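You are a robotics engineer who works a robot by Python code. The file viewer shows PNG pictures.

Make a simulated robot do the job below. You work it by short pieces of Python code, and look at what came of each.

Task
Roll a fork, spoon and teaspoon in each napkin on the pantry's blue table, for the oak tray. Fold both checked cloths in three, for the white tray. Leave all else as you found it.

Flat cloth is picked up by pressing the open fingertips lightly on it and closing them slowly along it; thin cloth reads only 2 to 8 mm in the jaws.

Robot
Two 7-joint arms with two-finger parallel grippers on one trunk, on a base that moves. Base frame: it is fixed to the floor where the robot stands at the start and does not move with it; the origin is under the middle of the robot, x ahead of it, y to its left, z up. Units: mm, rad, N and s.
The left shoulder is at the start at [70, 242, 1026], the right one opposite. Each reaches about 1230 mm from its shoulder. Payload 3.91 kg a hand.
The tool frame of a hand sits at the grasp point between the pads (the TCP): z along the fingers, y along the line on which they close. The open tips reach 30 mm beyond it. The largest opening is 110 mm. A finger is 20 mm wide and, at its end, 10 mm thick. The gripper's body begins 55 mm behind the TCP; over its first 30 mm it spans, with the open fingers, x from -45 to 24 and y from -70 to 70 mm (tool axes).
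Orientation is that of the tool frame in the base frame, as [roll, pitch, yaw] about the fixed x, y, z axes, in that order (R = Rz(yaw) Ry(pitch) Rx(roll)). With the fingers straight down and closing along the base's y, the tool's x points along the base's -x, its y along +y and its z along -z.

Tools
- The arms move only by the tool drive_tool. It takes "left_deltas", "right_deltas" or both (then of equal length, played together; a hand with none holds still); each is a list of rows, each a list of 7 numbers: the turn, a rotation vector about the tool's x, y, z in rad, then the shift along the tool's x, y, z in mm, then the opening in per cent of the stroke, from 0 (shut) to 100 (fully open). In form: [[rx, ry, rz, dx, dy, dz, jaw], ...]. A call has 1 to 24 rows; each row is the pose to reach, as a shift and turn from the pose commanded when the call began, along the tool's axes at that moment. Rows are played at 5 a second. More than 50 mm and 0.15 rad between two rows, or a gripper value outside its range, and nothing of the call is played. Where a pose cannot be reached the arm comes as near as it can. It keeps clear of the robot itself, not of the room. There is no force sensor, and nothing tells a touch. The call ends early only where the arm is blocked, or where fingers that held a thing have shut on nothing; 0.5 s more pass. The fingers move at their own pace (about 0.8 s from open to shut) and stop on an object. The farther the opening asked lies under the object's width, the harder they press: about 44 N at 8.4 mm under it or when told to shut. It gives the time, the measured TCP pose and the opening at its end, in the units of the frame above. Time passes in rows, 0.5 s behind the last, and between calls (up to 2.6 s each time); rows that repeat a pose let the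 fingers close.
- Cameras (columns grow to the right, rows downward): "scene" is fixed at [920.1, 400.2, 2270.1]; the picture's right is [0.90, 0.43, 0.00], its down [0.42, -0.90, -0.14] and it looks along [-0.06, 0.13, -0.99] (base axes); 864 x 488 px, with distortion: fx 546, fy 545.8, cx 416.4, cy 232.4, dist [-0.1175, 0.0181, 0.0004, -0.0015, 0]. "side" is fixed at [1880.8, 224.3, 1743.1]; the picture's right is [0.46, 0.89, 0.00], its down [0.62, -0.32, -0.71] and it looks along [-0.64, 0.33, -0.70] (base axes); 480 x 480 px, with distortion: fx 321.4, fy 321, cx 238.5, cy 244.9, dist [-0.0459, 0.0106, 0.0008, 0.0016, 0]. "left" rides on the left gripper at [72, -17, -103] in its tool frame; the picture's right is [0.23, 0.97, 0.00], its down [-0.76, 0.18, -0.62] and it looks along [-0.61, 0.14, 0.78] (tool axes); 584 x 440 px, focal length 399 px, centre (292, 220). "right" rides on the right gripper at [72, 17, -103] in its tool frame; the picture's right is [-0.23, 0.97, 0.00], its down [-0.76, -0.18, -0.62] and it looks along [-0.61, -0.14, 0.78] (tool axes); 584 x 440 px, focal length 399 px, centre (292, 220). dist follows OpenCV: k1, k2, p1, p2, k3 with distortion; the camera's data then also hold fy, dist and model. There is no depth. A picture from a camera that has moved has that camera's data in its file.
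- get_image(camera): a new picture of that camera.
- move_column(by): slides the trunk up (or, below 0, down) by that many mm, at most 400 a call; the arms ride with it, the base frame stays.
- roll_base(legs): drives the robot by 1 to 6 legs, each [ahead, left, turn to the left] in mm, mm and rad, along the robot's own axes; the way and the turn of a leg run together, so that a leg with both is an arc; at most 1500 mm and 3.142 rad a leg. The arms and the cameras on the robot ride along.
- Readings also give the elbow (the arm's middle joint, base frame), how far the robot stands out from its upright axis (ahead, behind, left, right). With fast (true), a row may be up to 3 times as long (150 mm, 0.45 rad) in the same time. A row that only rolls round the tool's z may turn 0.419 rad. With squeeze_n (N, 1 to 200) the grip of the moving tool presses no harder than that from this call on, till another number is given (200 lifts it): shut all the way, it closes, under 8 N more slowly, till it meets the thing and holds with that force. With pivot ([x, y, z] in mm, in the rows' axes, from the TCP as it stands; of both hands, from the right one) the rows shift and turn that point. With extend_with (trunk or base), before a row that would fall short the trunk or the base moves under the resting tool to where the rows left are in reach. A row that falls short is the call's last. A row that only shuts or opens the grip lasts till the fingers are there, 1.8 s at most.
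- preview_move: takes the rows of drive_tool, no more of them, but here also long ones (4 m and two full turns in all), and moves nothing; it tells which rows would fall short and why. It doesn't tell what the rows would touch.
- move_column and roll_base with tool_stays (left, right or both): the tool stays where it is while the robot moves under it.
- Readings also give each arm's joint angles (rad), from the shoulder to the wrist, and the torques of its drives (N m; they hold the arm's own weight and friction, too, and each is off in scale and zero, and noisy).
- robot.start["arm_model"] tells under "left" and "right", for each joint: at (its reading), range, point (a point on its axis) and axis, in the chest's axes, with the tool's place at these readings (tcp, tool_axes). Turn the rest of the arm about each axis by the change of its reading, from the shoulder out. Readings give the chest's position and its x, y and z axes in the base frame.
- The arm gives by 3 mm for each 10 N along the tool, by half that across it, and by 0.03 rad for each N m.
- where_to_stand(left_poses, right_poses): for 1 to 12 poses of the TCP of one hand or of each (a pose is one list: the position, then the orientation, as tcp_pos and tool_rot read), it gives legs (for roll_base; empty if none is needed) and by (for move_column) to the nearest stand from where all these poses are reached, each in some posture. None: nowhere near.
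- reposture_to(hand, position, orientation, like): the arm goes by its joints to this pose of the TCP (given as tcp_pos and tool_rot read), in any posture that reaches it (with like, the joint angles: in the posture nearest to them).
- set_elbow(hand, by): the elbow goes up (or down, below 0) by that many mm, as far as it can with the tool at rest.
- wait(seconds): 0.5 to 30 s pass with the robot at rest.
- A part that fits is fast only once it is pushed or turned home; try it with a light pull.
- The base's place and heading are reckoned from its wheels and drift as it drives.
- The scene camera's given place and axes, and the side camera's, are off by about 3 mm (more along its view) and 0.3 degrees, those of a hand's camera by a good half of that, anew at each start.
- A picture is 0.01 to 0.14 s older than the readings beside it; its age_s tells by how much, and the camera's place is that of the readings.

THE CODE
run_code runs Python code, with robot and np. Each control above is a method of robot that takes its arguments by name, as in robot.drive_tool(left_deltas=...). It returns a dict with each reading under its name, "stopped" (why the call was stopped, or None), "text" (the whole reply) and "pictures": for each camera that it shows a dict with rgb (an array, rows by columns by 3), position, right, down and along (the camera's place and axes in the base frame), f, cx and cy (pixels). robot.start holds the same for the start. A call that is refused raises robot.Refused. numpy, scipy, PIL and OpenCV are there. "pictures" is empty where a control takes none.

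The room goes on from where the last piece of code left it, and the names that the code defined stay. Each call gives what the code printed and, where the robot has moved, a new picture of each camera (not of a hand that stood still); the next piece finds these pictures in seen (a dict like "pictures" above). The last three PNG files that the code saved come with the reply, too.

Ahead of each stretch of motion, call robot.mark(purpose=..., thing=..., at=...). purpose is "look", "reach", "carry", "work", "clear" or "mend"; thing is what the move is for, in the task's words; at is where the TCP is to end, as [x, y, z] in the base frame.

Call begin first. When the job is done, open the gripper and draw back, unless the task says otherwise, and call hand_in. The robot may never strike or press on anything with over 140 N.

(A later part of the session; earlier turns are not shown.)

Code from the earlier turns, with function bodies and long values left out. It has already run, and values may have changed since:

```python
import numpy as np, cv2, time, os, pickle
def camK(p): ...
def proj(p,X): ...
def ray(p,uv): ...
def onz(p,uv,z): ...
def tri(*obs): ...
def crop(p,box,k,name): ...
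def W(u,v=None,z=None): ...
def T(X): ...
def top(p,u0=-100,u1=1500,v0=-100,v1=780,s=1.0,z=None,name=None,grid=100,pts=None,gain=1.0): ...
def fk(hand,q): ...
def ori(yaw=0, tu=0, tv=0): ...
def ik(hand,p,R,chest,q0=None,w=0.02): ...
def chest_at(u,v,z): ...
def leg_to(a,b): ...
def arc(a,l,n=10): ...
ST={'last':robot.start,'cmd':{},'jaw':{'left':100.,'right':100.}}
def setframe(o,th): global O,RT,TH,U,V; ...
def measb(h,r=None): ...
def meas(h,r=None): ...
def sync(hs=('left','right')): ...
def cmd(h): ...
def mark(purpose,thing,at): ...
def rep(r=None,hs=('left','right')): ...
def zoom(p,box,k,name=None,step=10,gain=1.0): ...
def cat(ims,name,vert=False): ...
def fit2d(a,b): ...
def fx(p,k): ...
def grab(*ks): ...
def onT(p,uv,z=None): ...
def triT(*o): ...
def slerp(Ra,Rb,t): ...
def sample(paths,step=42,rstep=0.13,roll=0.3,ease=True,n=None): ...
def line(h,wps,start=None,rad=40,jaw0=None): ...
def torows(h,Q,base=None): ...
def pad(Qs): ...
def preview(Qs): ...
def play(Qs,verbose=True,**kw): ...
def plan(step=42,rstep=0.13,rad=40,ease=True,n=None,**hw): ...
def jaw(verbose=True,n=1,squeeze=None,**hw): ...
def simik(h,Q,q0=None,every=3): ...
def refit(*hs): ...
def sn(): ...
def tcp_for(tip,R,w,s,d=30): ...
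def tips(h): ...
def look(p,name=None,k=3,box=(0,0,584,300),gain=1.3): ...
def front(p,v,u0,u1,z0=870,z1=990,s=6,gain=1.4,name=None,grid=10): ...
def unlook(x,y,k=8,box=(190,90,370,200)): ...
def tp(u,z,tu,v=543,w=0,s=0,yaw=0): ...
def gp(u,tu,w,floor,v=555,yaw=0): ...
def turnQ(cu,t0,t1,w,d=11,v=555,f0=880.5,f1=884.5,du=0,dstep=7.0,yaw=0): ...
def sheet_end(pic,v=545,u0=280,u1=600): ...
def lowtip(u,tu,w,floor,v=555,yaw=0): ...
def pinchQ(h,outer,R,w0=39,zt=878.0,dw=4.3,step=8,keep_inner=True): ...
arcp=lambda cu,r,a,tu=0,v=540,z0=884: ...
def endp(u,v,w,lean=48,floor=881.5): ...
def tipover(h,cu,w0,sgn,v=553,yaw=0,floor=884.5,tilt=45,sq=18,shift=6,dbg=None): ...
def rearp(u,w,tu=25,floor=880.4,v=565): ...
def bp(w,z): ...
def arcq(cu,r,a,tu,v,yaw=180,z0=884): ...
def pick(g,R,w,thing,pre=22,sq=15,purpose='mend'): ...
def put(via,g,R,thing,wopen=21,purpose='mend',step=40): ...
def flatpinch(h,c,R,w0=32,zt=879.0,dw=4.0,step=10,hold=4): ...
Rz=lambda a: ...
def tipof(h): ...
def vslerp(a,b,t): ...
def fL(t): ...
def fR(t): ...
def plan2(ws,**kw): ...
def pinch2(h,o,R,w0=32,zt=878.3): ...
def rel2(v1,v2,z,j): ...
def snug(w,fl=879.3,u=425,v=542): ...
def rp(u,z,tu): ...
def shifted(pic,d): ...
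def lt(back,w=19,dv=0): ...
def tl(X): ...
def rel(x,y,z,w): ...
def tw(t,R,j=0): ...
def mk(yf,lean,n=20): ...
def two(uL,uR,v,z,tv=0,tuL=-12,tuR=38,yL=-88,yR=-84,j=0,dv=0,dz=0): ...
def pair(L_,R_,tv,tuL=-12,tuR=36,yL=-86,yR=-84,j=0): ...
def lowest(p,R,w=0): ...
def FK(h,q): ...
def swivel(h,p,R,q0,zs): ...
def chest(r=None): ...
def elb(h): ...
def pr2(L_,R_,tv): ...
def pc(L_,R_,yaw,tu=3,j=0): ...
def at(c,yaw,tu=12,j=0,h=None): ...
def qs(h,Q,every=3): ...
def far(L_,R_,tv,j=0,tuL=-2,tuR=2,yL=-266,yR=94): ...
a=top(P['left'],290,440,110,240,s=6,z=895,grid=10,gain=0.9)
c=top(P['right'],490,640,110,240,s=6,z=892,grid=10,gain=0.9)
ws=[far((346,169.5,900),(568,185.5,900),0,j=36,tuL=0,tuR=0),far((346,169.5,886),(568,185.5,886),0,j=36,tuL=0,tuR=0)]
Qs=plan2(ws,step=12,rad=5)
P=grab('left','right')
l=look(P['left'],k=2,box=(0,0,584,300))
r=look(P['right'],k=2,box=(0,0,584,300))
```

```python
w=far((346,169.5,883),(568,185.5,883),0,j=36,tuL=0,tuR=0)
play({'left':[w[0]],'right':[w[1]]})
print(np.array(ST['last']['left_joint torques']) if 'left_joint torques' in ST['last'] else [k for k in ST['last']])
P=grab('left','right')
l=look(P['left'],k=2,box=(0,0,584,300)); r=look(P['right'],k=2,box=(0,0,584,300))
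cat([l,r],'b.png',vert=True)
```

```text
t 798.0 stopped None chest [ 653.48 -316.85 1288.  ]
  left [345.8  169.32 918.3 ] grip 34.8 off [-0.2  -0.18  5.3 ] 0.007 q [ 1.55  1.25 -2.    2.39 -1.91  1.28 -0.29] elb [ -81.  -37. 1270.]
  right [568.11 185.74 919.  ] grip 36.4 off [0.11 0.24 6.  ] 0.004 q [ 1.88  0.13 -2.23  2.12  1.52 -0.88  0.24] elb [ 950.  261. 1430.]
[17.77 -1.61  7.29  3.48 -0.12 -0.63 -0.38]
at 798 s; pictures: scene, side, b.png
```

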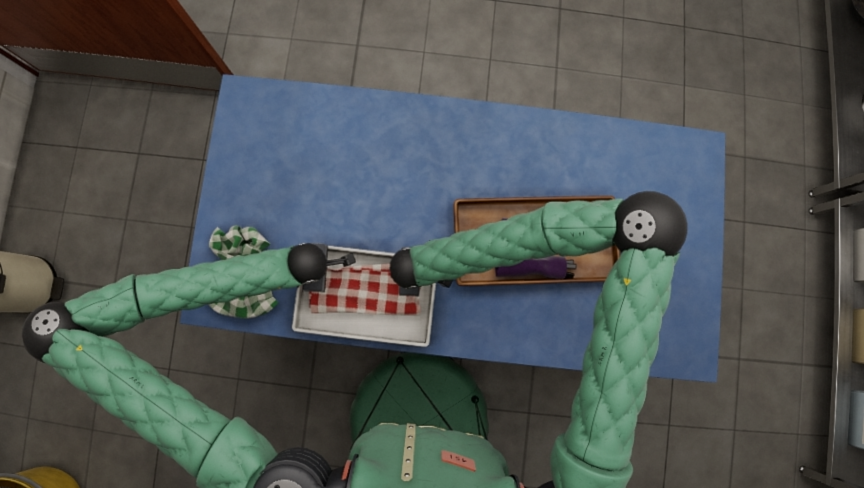

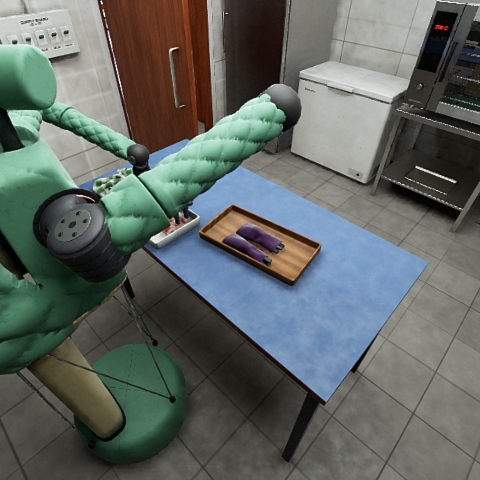

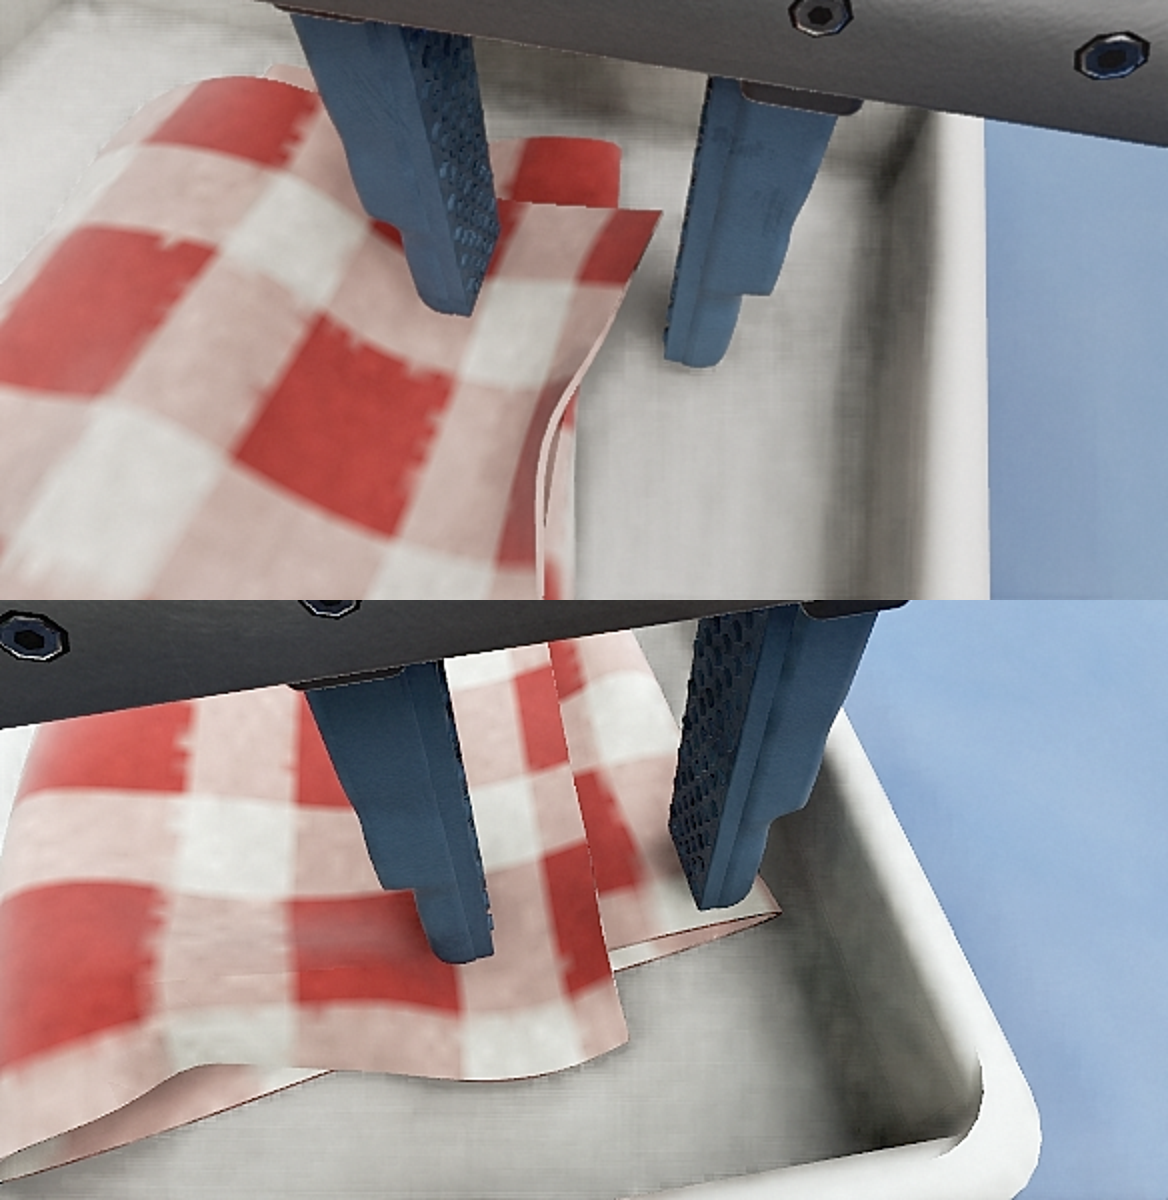

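```python
def sweep(inner,yaw,tv0,tv1,w0,n=6,hold=5,tu=0,w1=13.5):
    """inner (robot-side) fingertip pinned at 'inner'; the outer one sweeps in"""
    Q=[]
    for w,tv in zip(np.linspace(w0,w1,n),np.linspace(tv0,tv1,n)):
        R=ori(yaw,tu,tv); s=-1 if R[1,1]>0 else 1
        Q.append((tcp_for(inner,R,w,s),R,w))
    p,R,_=Q[-1]
    return Q+[(p+[0,0,0.6],R,0)]*hold
QL=sweep((346,152,887.0),-266,5,8,35); QR=sweep((568,167.5,887.6),94,3,5,36)
for Q in (QL,QR):
    for p,R,w in Q[:7:2]: print((p+30*R[:,2]+w/2*R[:,1]).round(1),(p+30*R[:,2]-w/2*R[:,1]).round(1),w)
play({'left':QL,'right':QR},squeeze_n=22)
P=grab('scene','left','right')
l=look(P['left'],k=2,box=(0,0,584,300)); r=look(P['right'],k=2,box=(0,0,584,300))
cat([l,r],'b.png',vert=True)
```

```text
[346. 152. 887.] [343.6 186.8 884. ] 35.0
[346. 152. 887.] [344.2 178.2 884.2] 26.4
[346. 152. 887.] [344.8 169.6 884.7] 17.8
[345.5 158.7 886.7] [345.5 158.7 886.7] 0
[568.  167.5 887.6] [565.5 203.4 885.7] 36.0
[568.  167.5 887.6] [566.1 194.4 885.8] 27.0
[568.  167.5 887.6] [566.7 185.4 886.2] 18.0
[567.5 174.2 887.6] [567.5 174.2 887.6] 0
t 800.9 stopped None chest [ 652.96 -315.37 1289.7 ]
  left [345.29 162.25 917.7 ] grip 3.1 off [-0.24 -0.59  1.33] 0.002 q [ 1.55  1.23 -1.99  2.35 -1.77  1.33 -0.34] elb [ -78.  -28. 1271.]
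  right [566.79 176.2  920.1 ] grip 1.8 off [-0.74 -0.63  2.6 ] 0.009 q [ 1.86  0.14 -2.22  2.1   1.63 -0.89  0.16] elb [ 957.  263. 1422.]
at 801 s; pictures: scene, right, left, side, b.png
```

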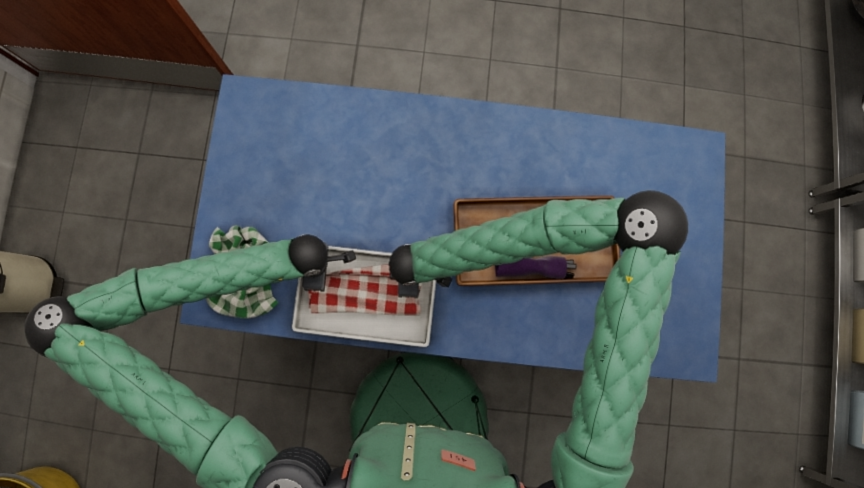

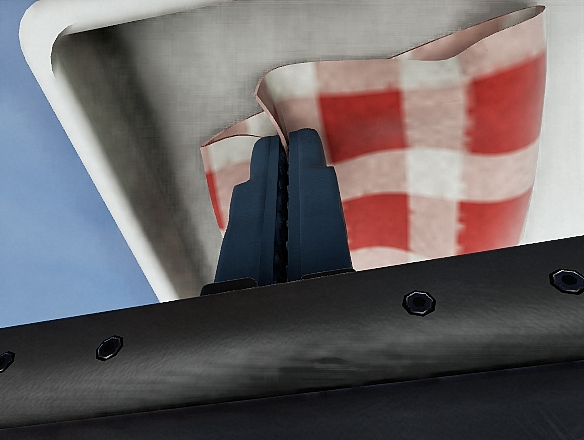

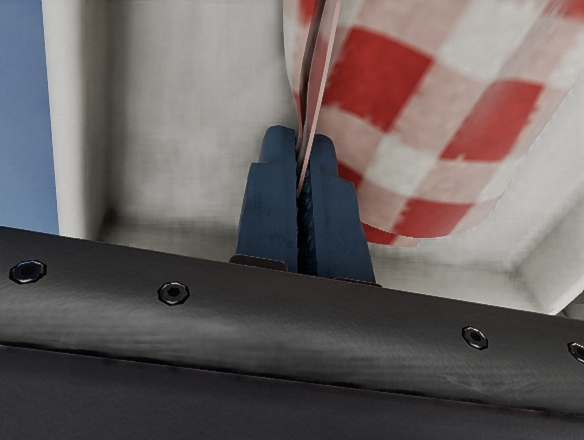

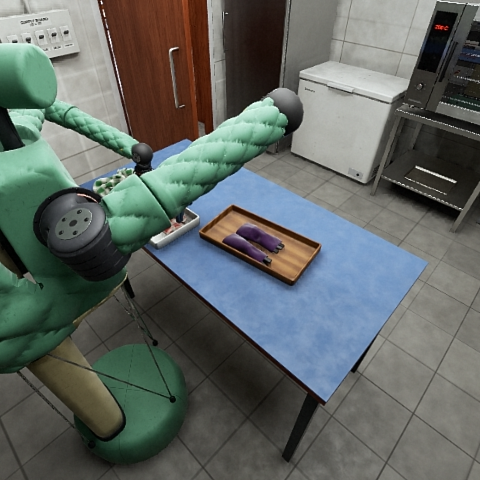

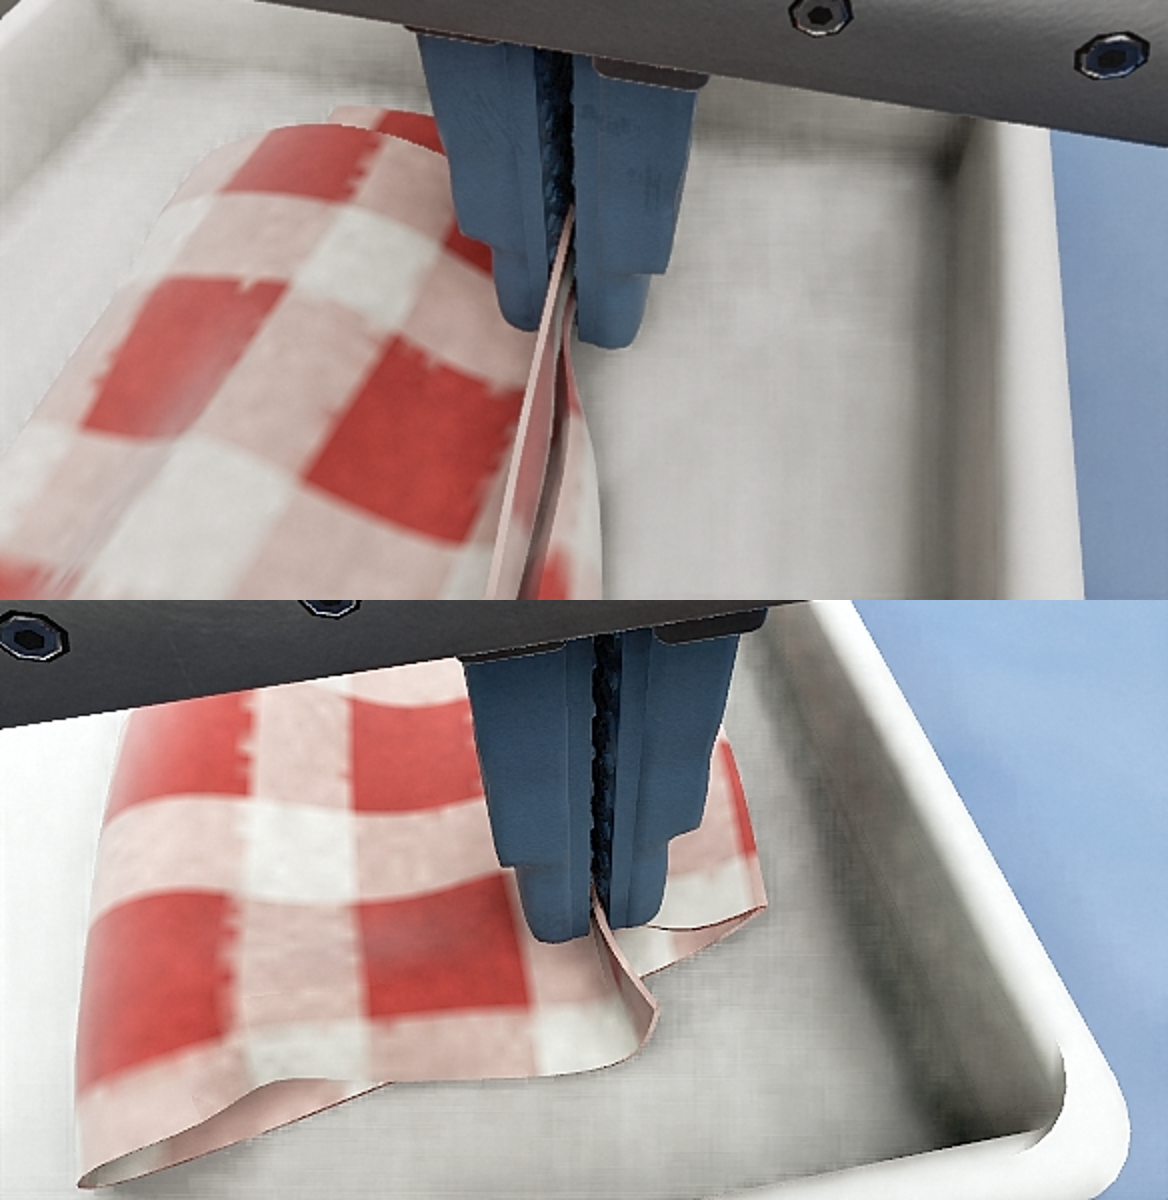

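```python
R=ori(-266,0,8); s=-1 if R[1,1]>0 else 1
Q=[(tcp_for((345.5,157,888.5),R,w,s),R,w) for w in (12,16,17,17)]
play({'left':Q})
P=grab('left')
look(P['left'],k=4,box=(150,0,450,280),name='b.png')
```

```text
t 801.8 stopped None chest [ 652.87 -315.34 1289.7 ]
  left [344.66 168.57 917.9 ] grip 16.9 off [-0.24 -1.    0.87] 0.003 q [ 1.55  1.22 -1.98  2.34 -1.76  1.33 -0.35] elb [ -76.  -25. 1271.]
at 802 s; pictures: scene, left, side, b.png
```

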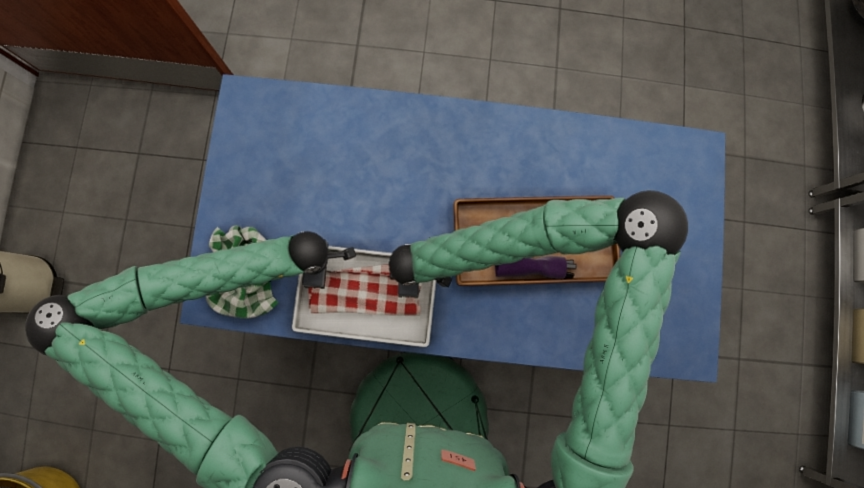

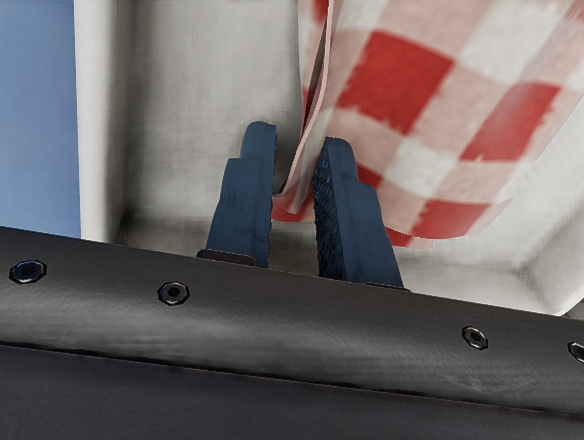

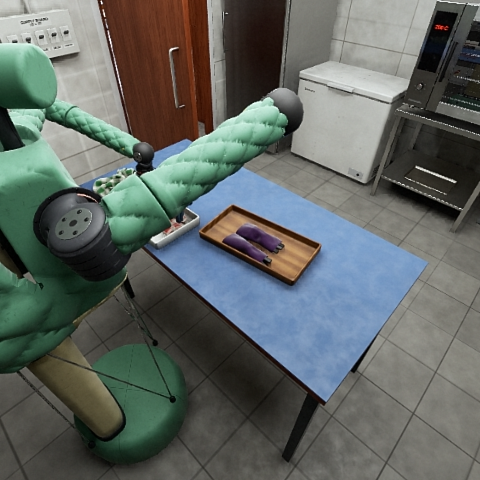

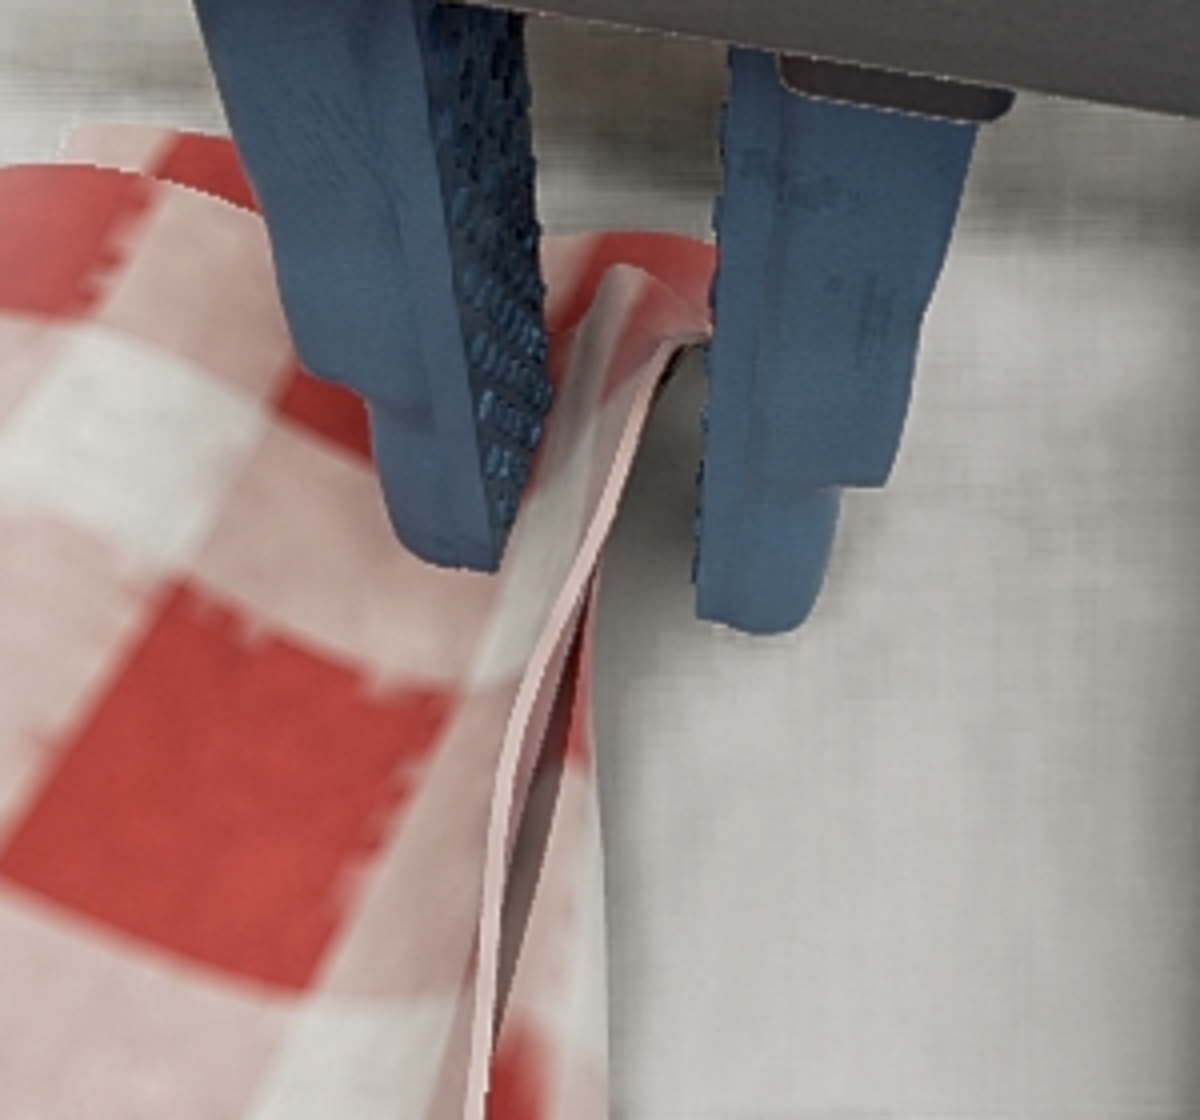

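```python
R=ori(-266,0,3); s=-1 if R[1,1]>0 else 1
Q=[(tcp_for((345.5,158,896),R,17,s),R,17)]*2
p=tcp_for((345.5,158,896),R,12,s)
Q+=[(p,R,12)]+[(p,R,0)]*4
play({'left':Q})
P=grab('left')
look(P['left'],k=4,box=(150,0,450,280),name='b.png')
```

```text
t 804.2 stopped None chest [ 652.84 -315.43 1289.7 ]
  left [344.47 164.91 926.1 ] grip 2.6 off [-0.61 -0.64  0.45] 0.002 q [ 1.55  1.25 -1.98  2.39 -1.85  1.31 -0.31] elb [ -83.  -39. 1272.]
at 804 s; pictures: scene, left, side, b.png
```

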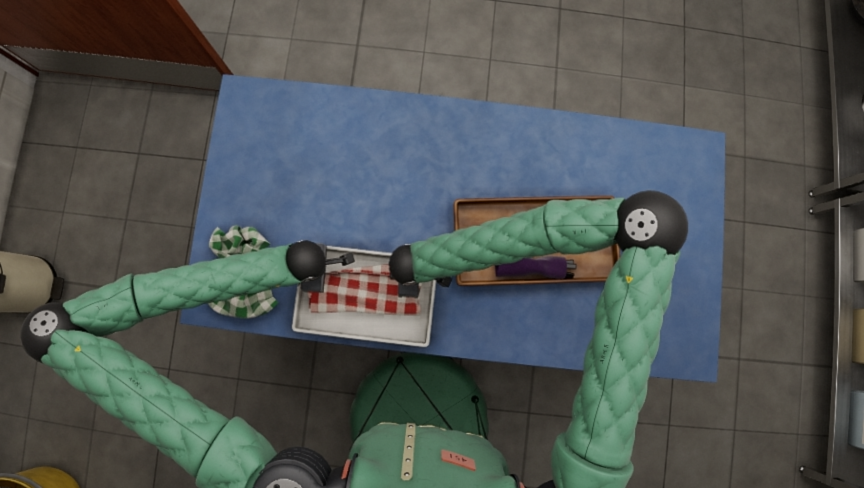

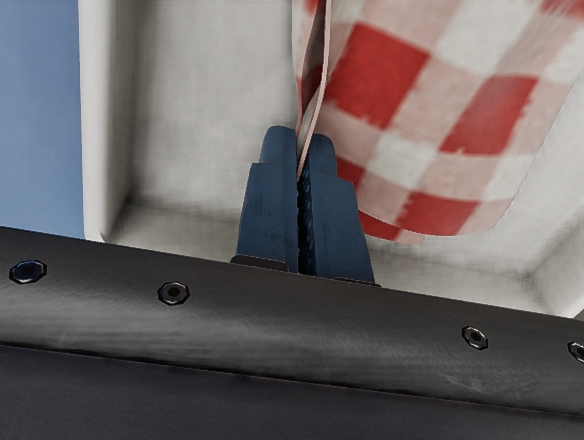

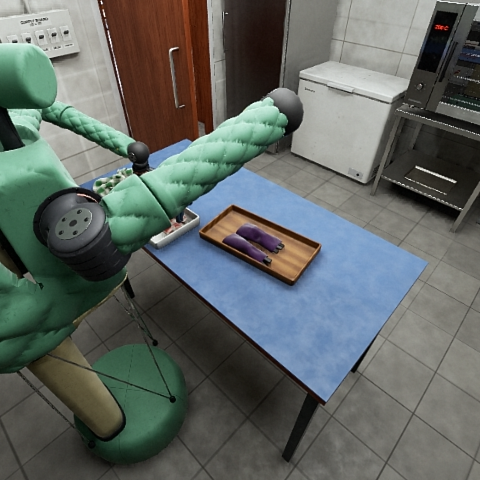

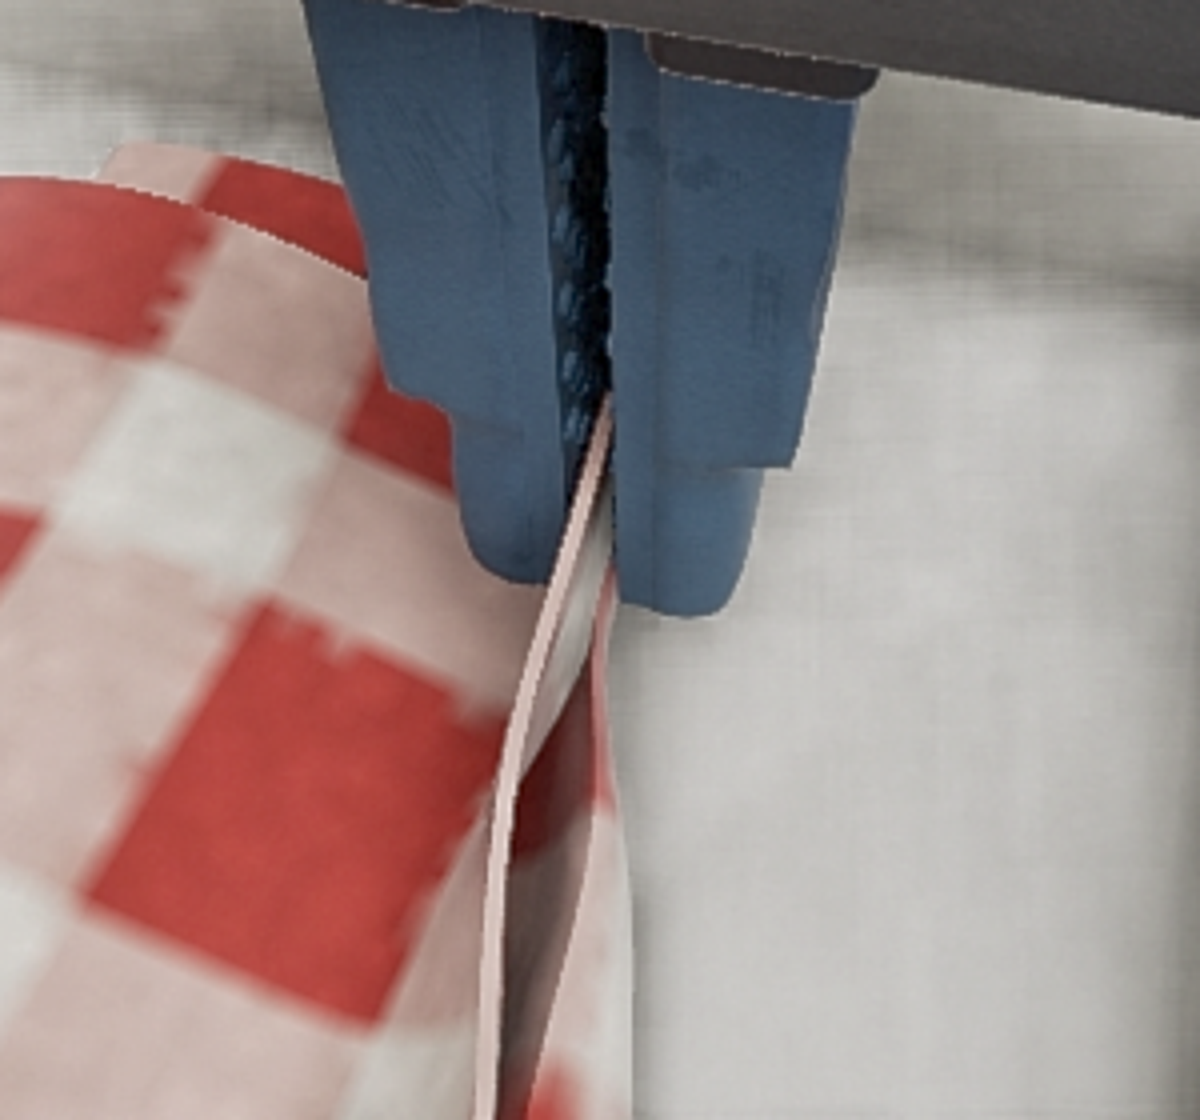

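```python
R=ori(-266,0,0); s=-1 if R[1,1]>0 else 1
Q=[(tcp_for((345.5,159,896),R,14,s),R,14)]*3+[(tcp_for((345.5,159,902.5),R,14,s),R,14)]*2
p=tcp_for((345.5,159,902.5),R,12,s)
Q+=[(p,R,0)]*4
play({'left':Q})
P=grab('left')
look(P['left'],k=4,box=(150,0,450,280),name='b.png')
```

```text
t 806.1 stopped None chest [ 652.78 -315.3  1289.7 ]
  left [345.29 164.81 932.8 ] grip 1.8 off [ 0.21 -0.17  0.3 ] 0.004 q [ 1.55  1.27 -1.97  2.41 -1.91  1.3  -0.29] elb [ -86.  -47. 1272.]
at 806 s; pictures: scene, left, side, b.png
```

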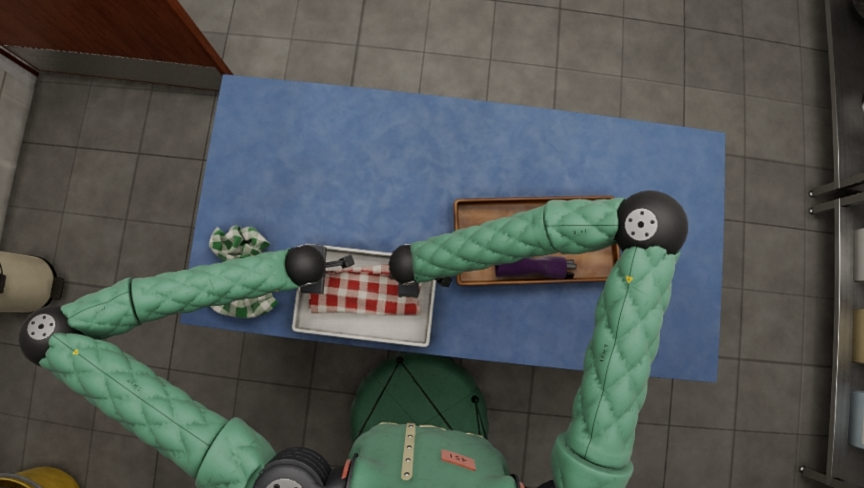

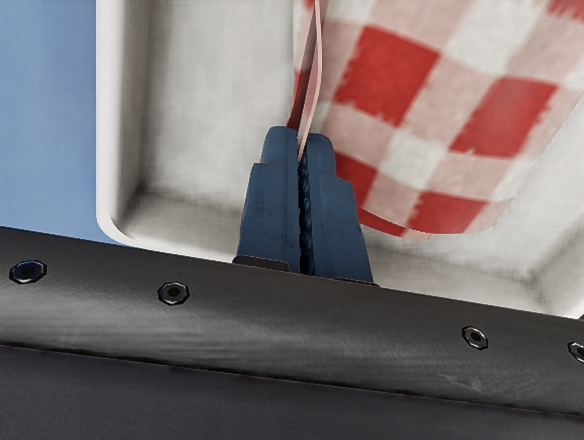

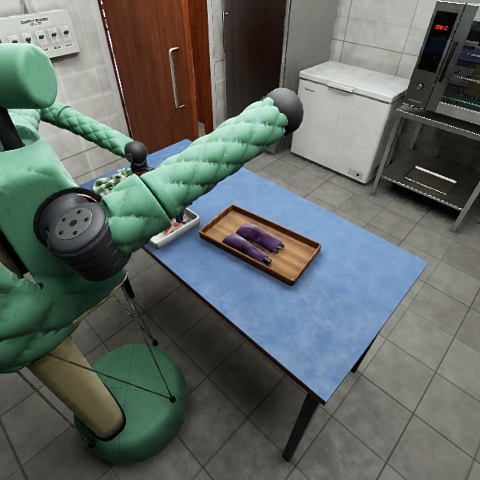

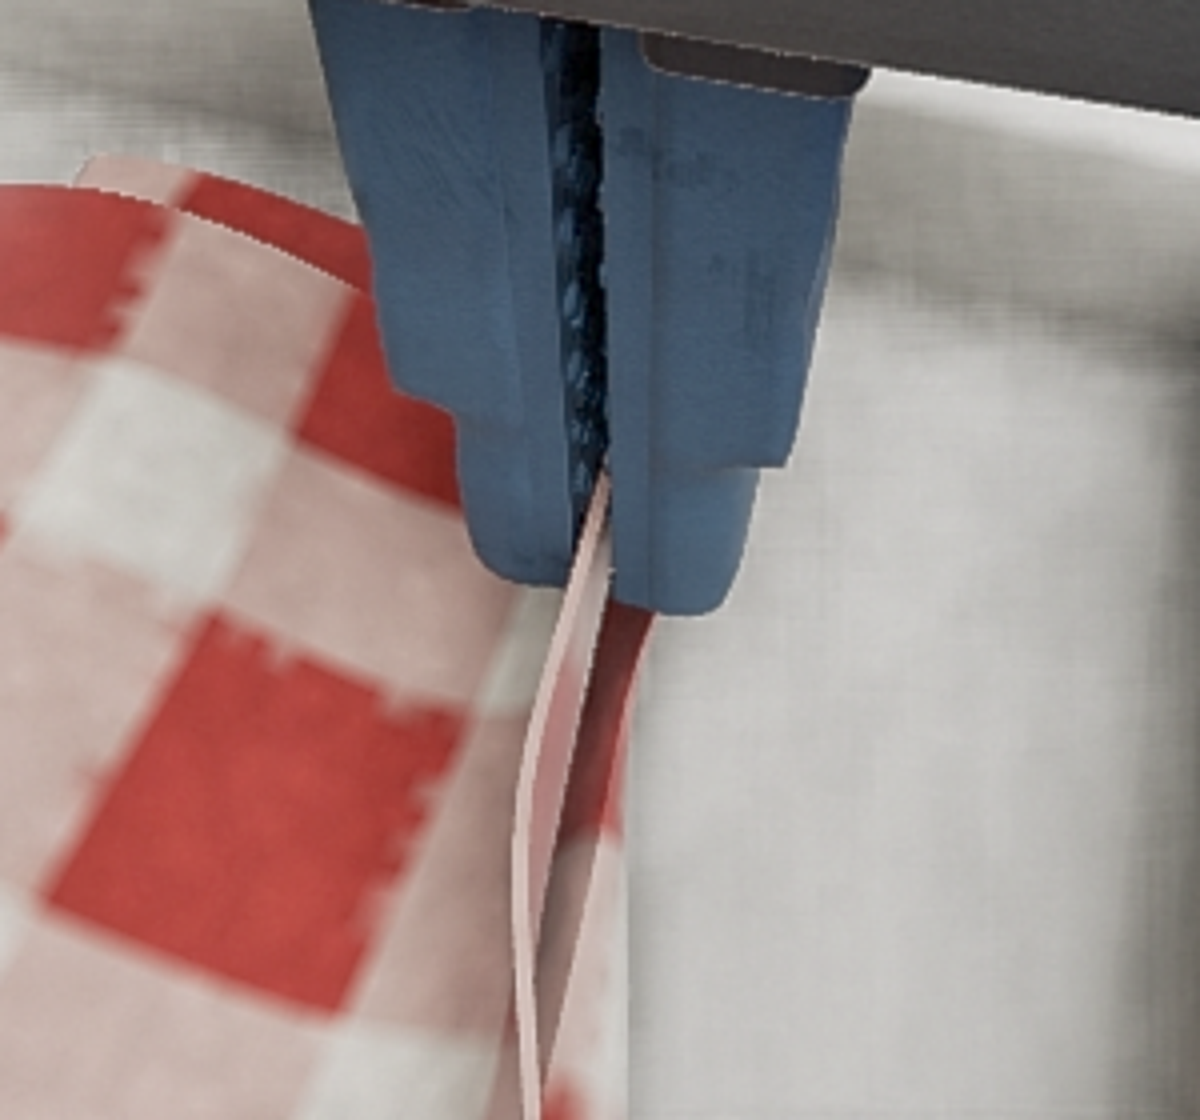

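```python
D=222.5
def cur(v,z,tv=0,uc=456.5,j=0,d=None,dv=0,dz=0):
    d=D if d is None else d
    return far((uc-d/2,v,z),(uc+d/2,v+dv,z+dz),tv,j=j,yL=-270,yR=90)
ws=[cur(170,940,4,dv=6,dz=-3),cur(185,1100,8),cur(215,1290,8),cur(262,1345,5)]
Qs=plan2(ws,step=40,rad=60)
print(len(Qs['left'])); preview(Qs); qs('left',Qs['left']); qs('right',Qs['right'])
```

```text
13
every row is in reach
left 0 [345. 167. 917.] [ 1.55  1.27 -1.93  2.39 -1.83  1.31 -0.36] 0.0 0.0 [ -87.  -46. 1273.]
left 3 [ 345.  178. 1027.] [ 1.68  1.29 -1.8   2.38 -1.53  1.48 -0.47] 0.0 0.0 [ -90.  -52. 1302.]
left 6 [ 345.  192. 1144.] [ 1.84  1.26 -1.7   2.33 -1.29  1.64 -0.48] 0.0 0.0 [ -85.  -45. 1338.]
left 9 [ 345.  211. 1261.] [ 2.02  1.21 -1.66  2.22 -1.1   1.77 -0.49] 0.0 0.0 [ -72.  -31. 1386.]
left 12 [ 345.  262. 1345.] [ 2.17  1.11 -1.72  2.06 -1.05  1.81 -0.55] 0.0 0.0 [ -49.  -11. 1439.]
right 0 [568. 175. 907.] [ 1.84  0.17 -2.18  2.1   1.63 -0.92  0.17] 0.0 0.0 [ 973.  265. 1415.]
right 3 [ 568.  181. 1026.] [ 1.91  0.28 -1.99  2.14  1.81 -1.08  0.12] 0.0 0.0 [1029.  243. 1453.]
right 6 [ 568.  192. 1144.] [ 1.98  0.34 -1.83  2.1   2.01 -1.25  0.03] 0.0 0.0 [1059.  220. 1491.]
right 9 [ 568.  211. 1261.] [ 2.06  0.37 -1.7   2.    2.15 -1.41 -0.04] 0.0 0.0 [1071.  197. 1530.]
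right 12 [ 568.  262. 1345.] [ 2.12  0.36 -1.65  1.85  2.18 -1.52 -0.13] 0.0 0.0 [1066.  184. 1558.]
at 806 s; pictures: scene, side
```

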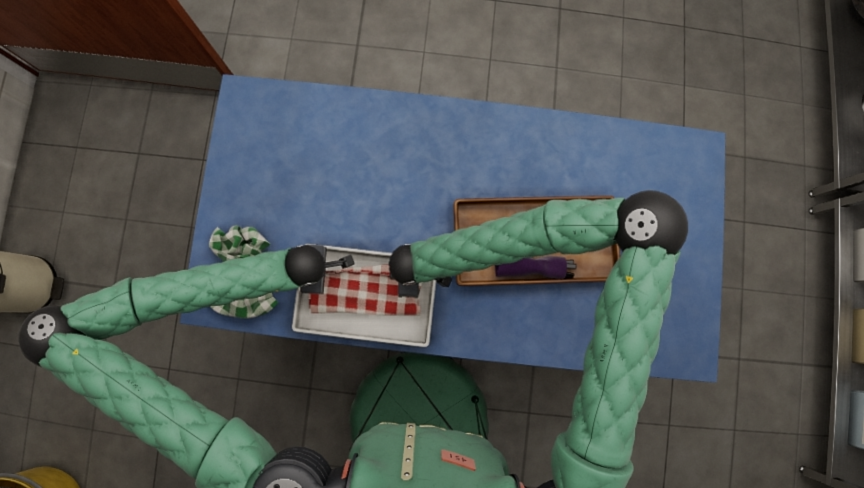

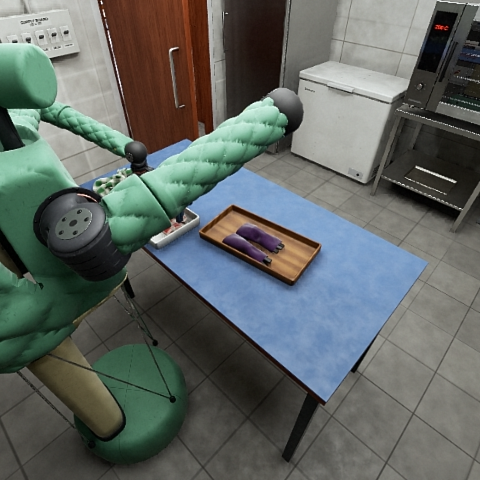

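```python
ws=[cur(170,940,4,dv=6,dz=-3),cur(180,1100,10),cur(190,1300,12)]
Qs=plan2(ws,step=40,rad=60)
mark('mend','red checked cloth',ws[-1][1][0])
play(Qs,squeeze_n=30)
P=grab('scene','side','left','right')
a=top(P['scene'],200,700,-30,400,s=2,z=900,grid=50)
b=zoom(P['side'],(90,60,240,260),4,step=20)
cat([a,b],'a.png')
```

```text
t 809.0 stopped None chest [ 653.89 -315.18 1288.9 ]
  left [ 343.88  195.34 1329.  ] grip 1.8 off [-0.32 -0.9  -0.33] 0.005 q [ 2.08  1.2  -1.63  2.22 -0.97  1.84 -0.44] elb [ -69.  -37. 1400.]
  right [ 568.32  195.16 1330.3 ] grip 1.8 off [-0.48 -1.08  0.97] 0.004 q [ 2.21  0.37 -1.76  2.    2.34 -1.37 -0.11] elb [1071.  157. 1591.]
at 811 s; pictures: scene, right, left, side, a.png
```

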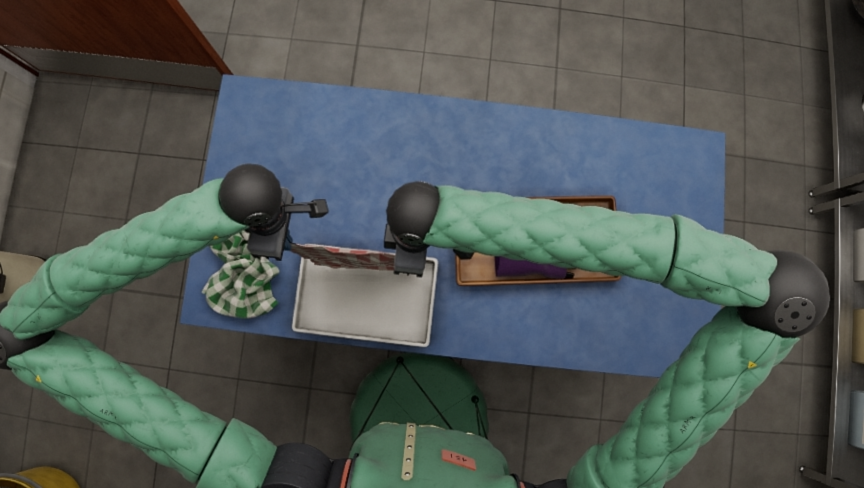

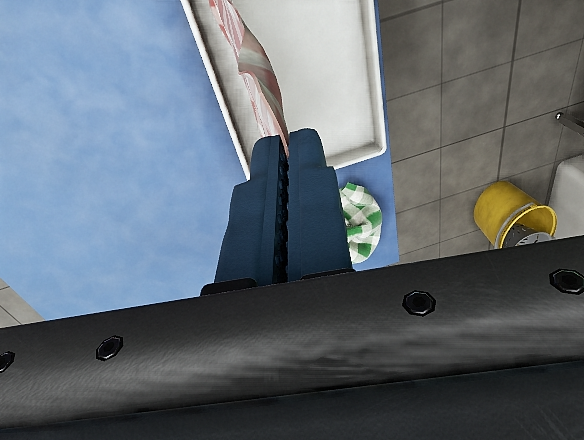

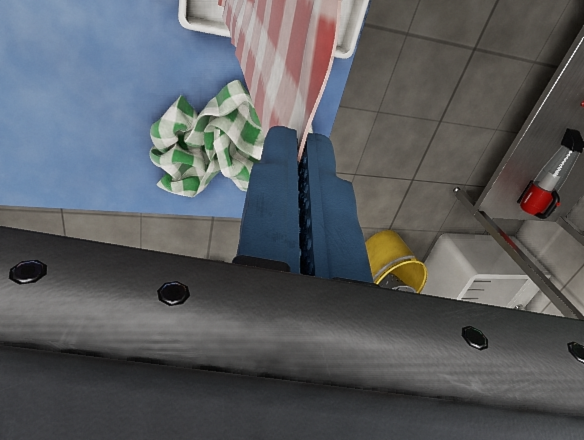

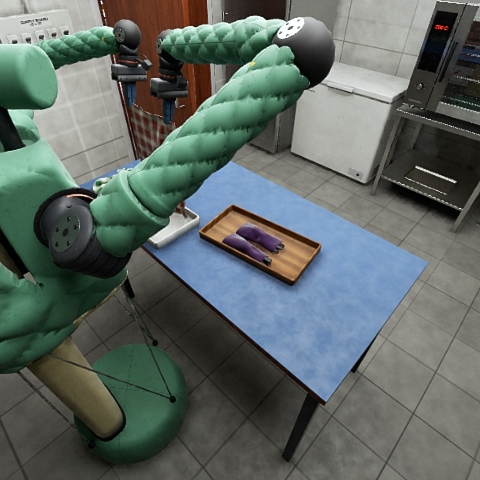

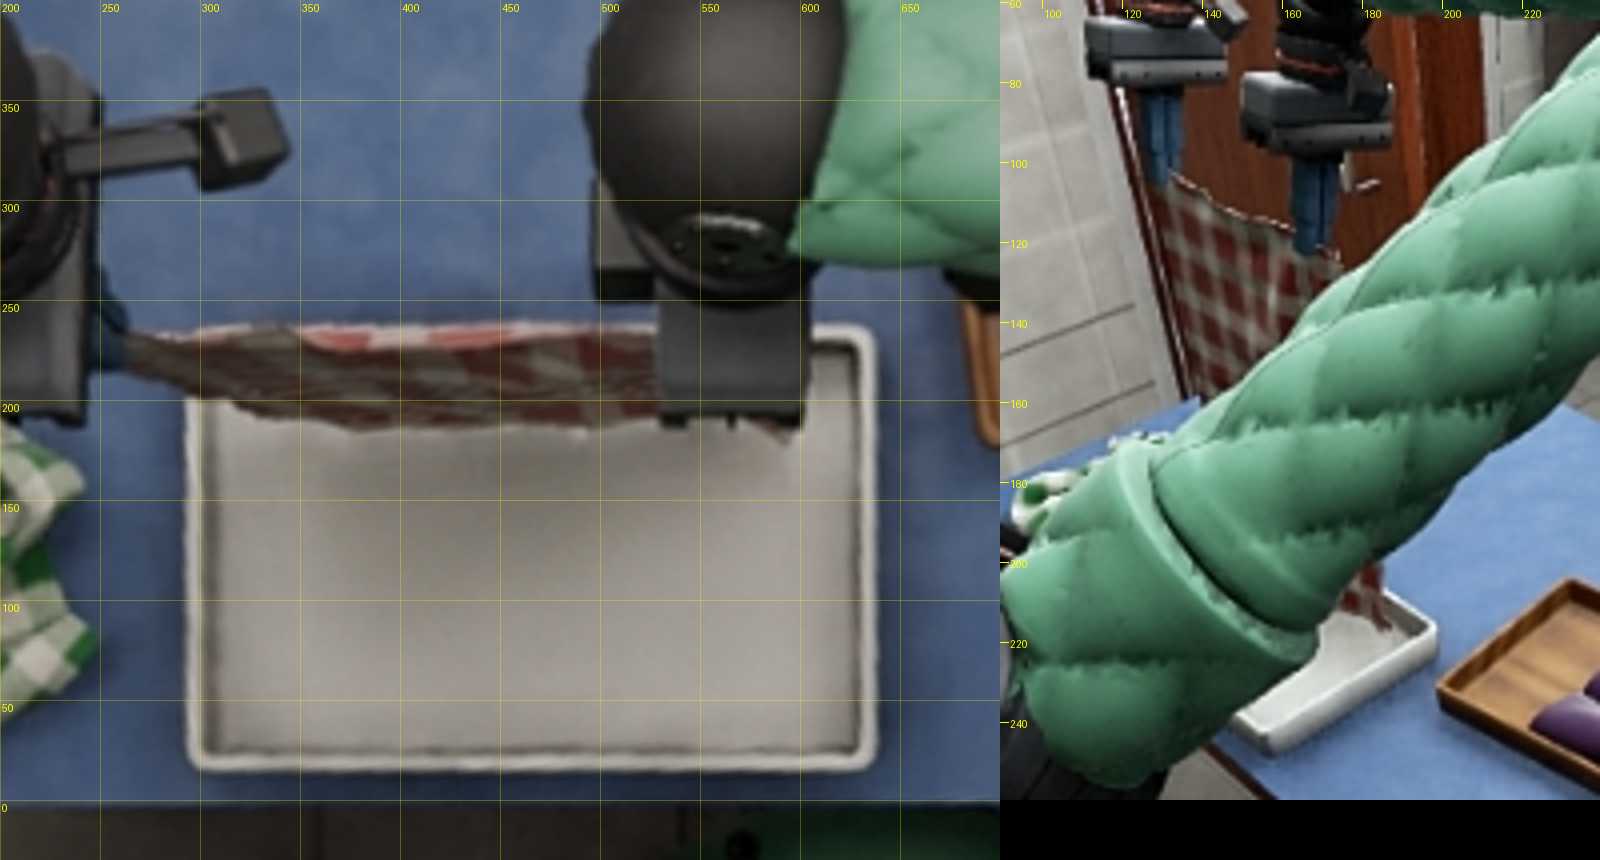

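```python
ws=[cur(280,1298,10),cur(320,1277,10),cur(392,1232,10),cur(590,1012,8)]
Qs=plan2(ws,step=30,rad=40)
print(len(Qs['left'])); preview(Qs)
mark('mend','red checked cloth',ws[-1][1][0])
play(Qs)
P=grab('scene','side','left','right')
a=top(P['scene'],200,700,200,680,s=2,z=882,grid=50)
b=zoom(P['side'],(130,80,280,240),6,step=20)
cat([a,b],'a.png')
```

```text
19
every row is in reach
t 815.4 stopped None chest [ 653.99 -309.78 1288.9 ]
  left [ 344.89  592.83 1042.6 ] grip 1.8 off [ 0.69 -1.34  0.91] 0.005 q [ 1.65  0.74 -1.79  1.35 -1.38  1.5  -0.96] elb [  86.  178. 1315.]
  right [ 569.03  592.98 1042.6 ] grip 1.8 off [ 0.23 -1.19  0.91] 0.006 q [ 1.74  0.1  -1.99  1.1   2.04 -1.35 -0.71] elb [ 935.  275. 1366.]
at 816 s; pictures: scene, right, left, side, a.png
```

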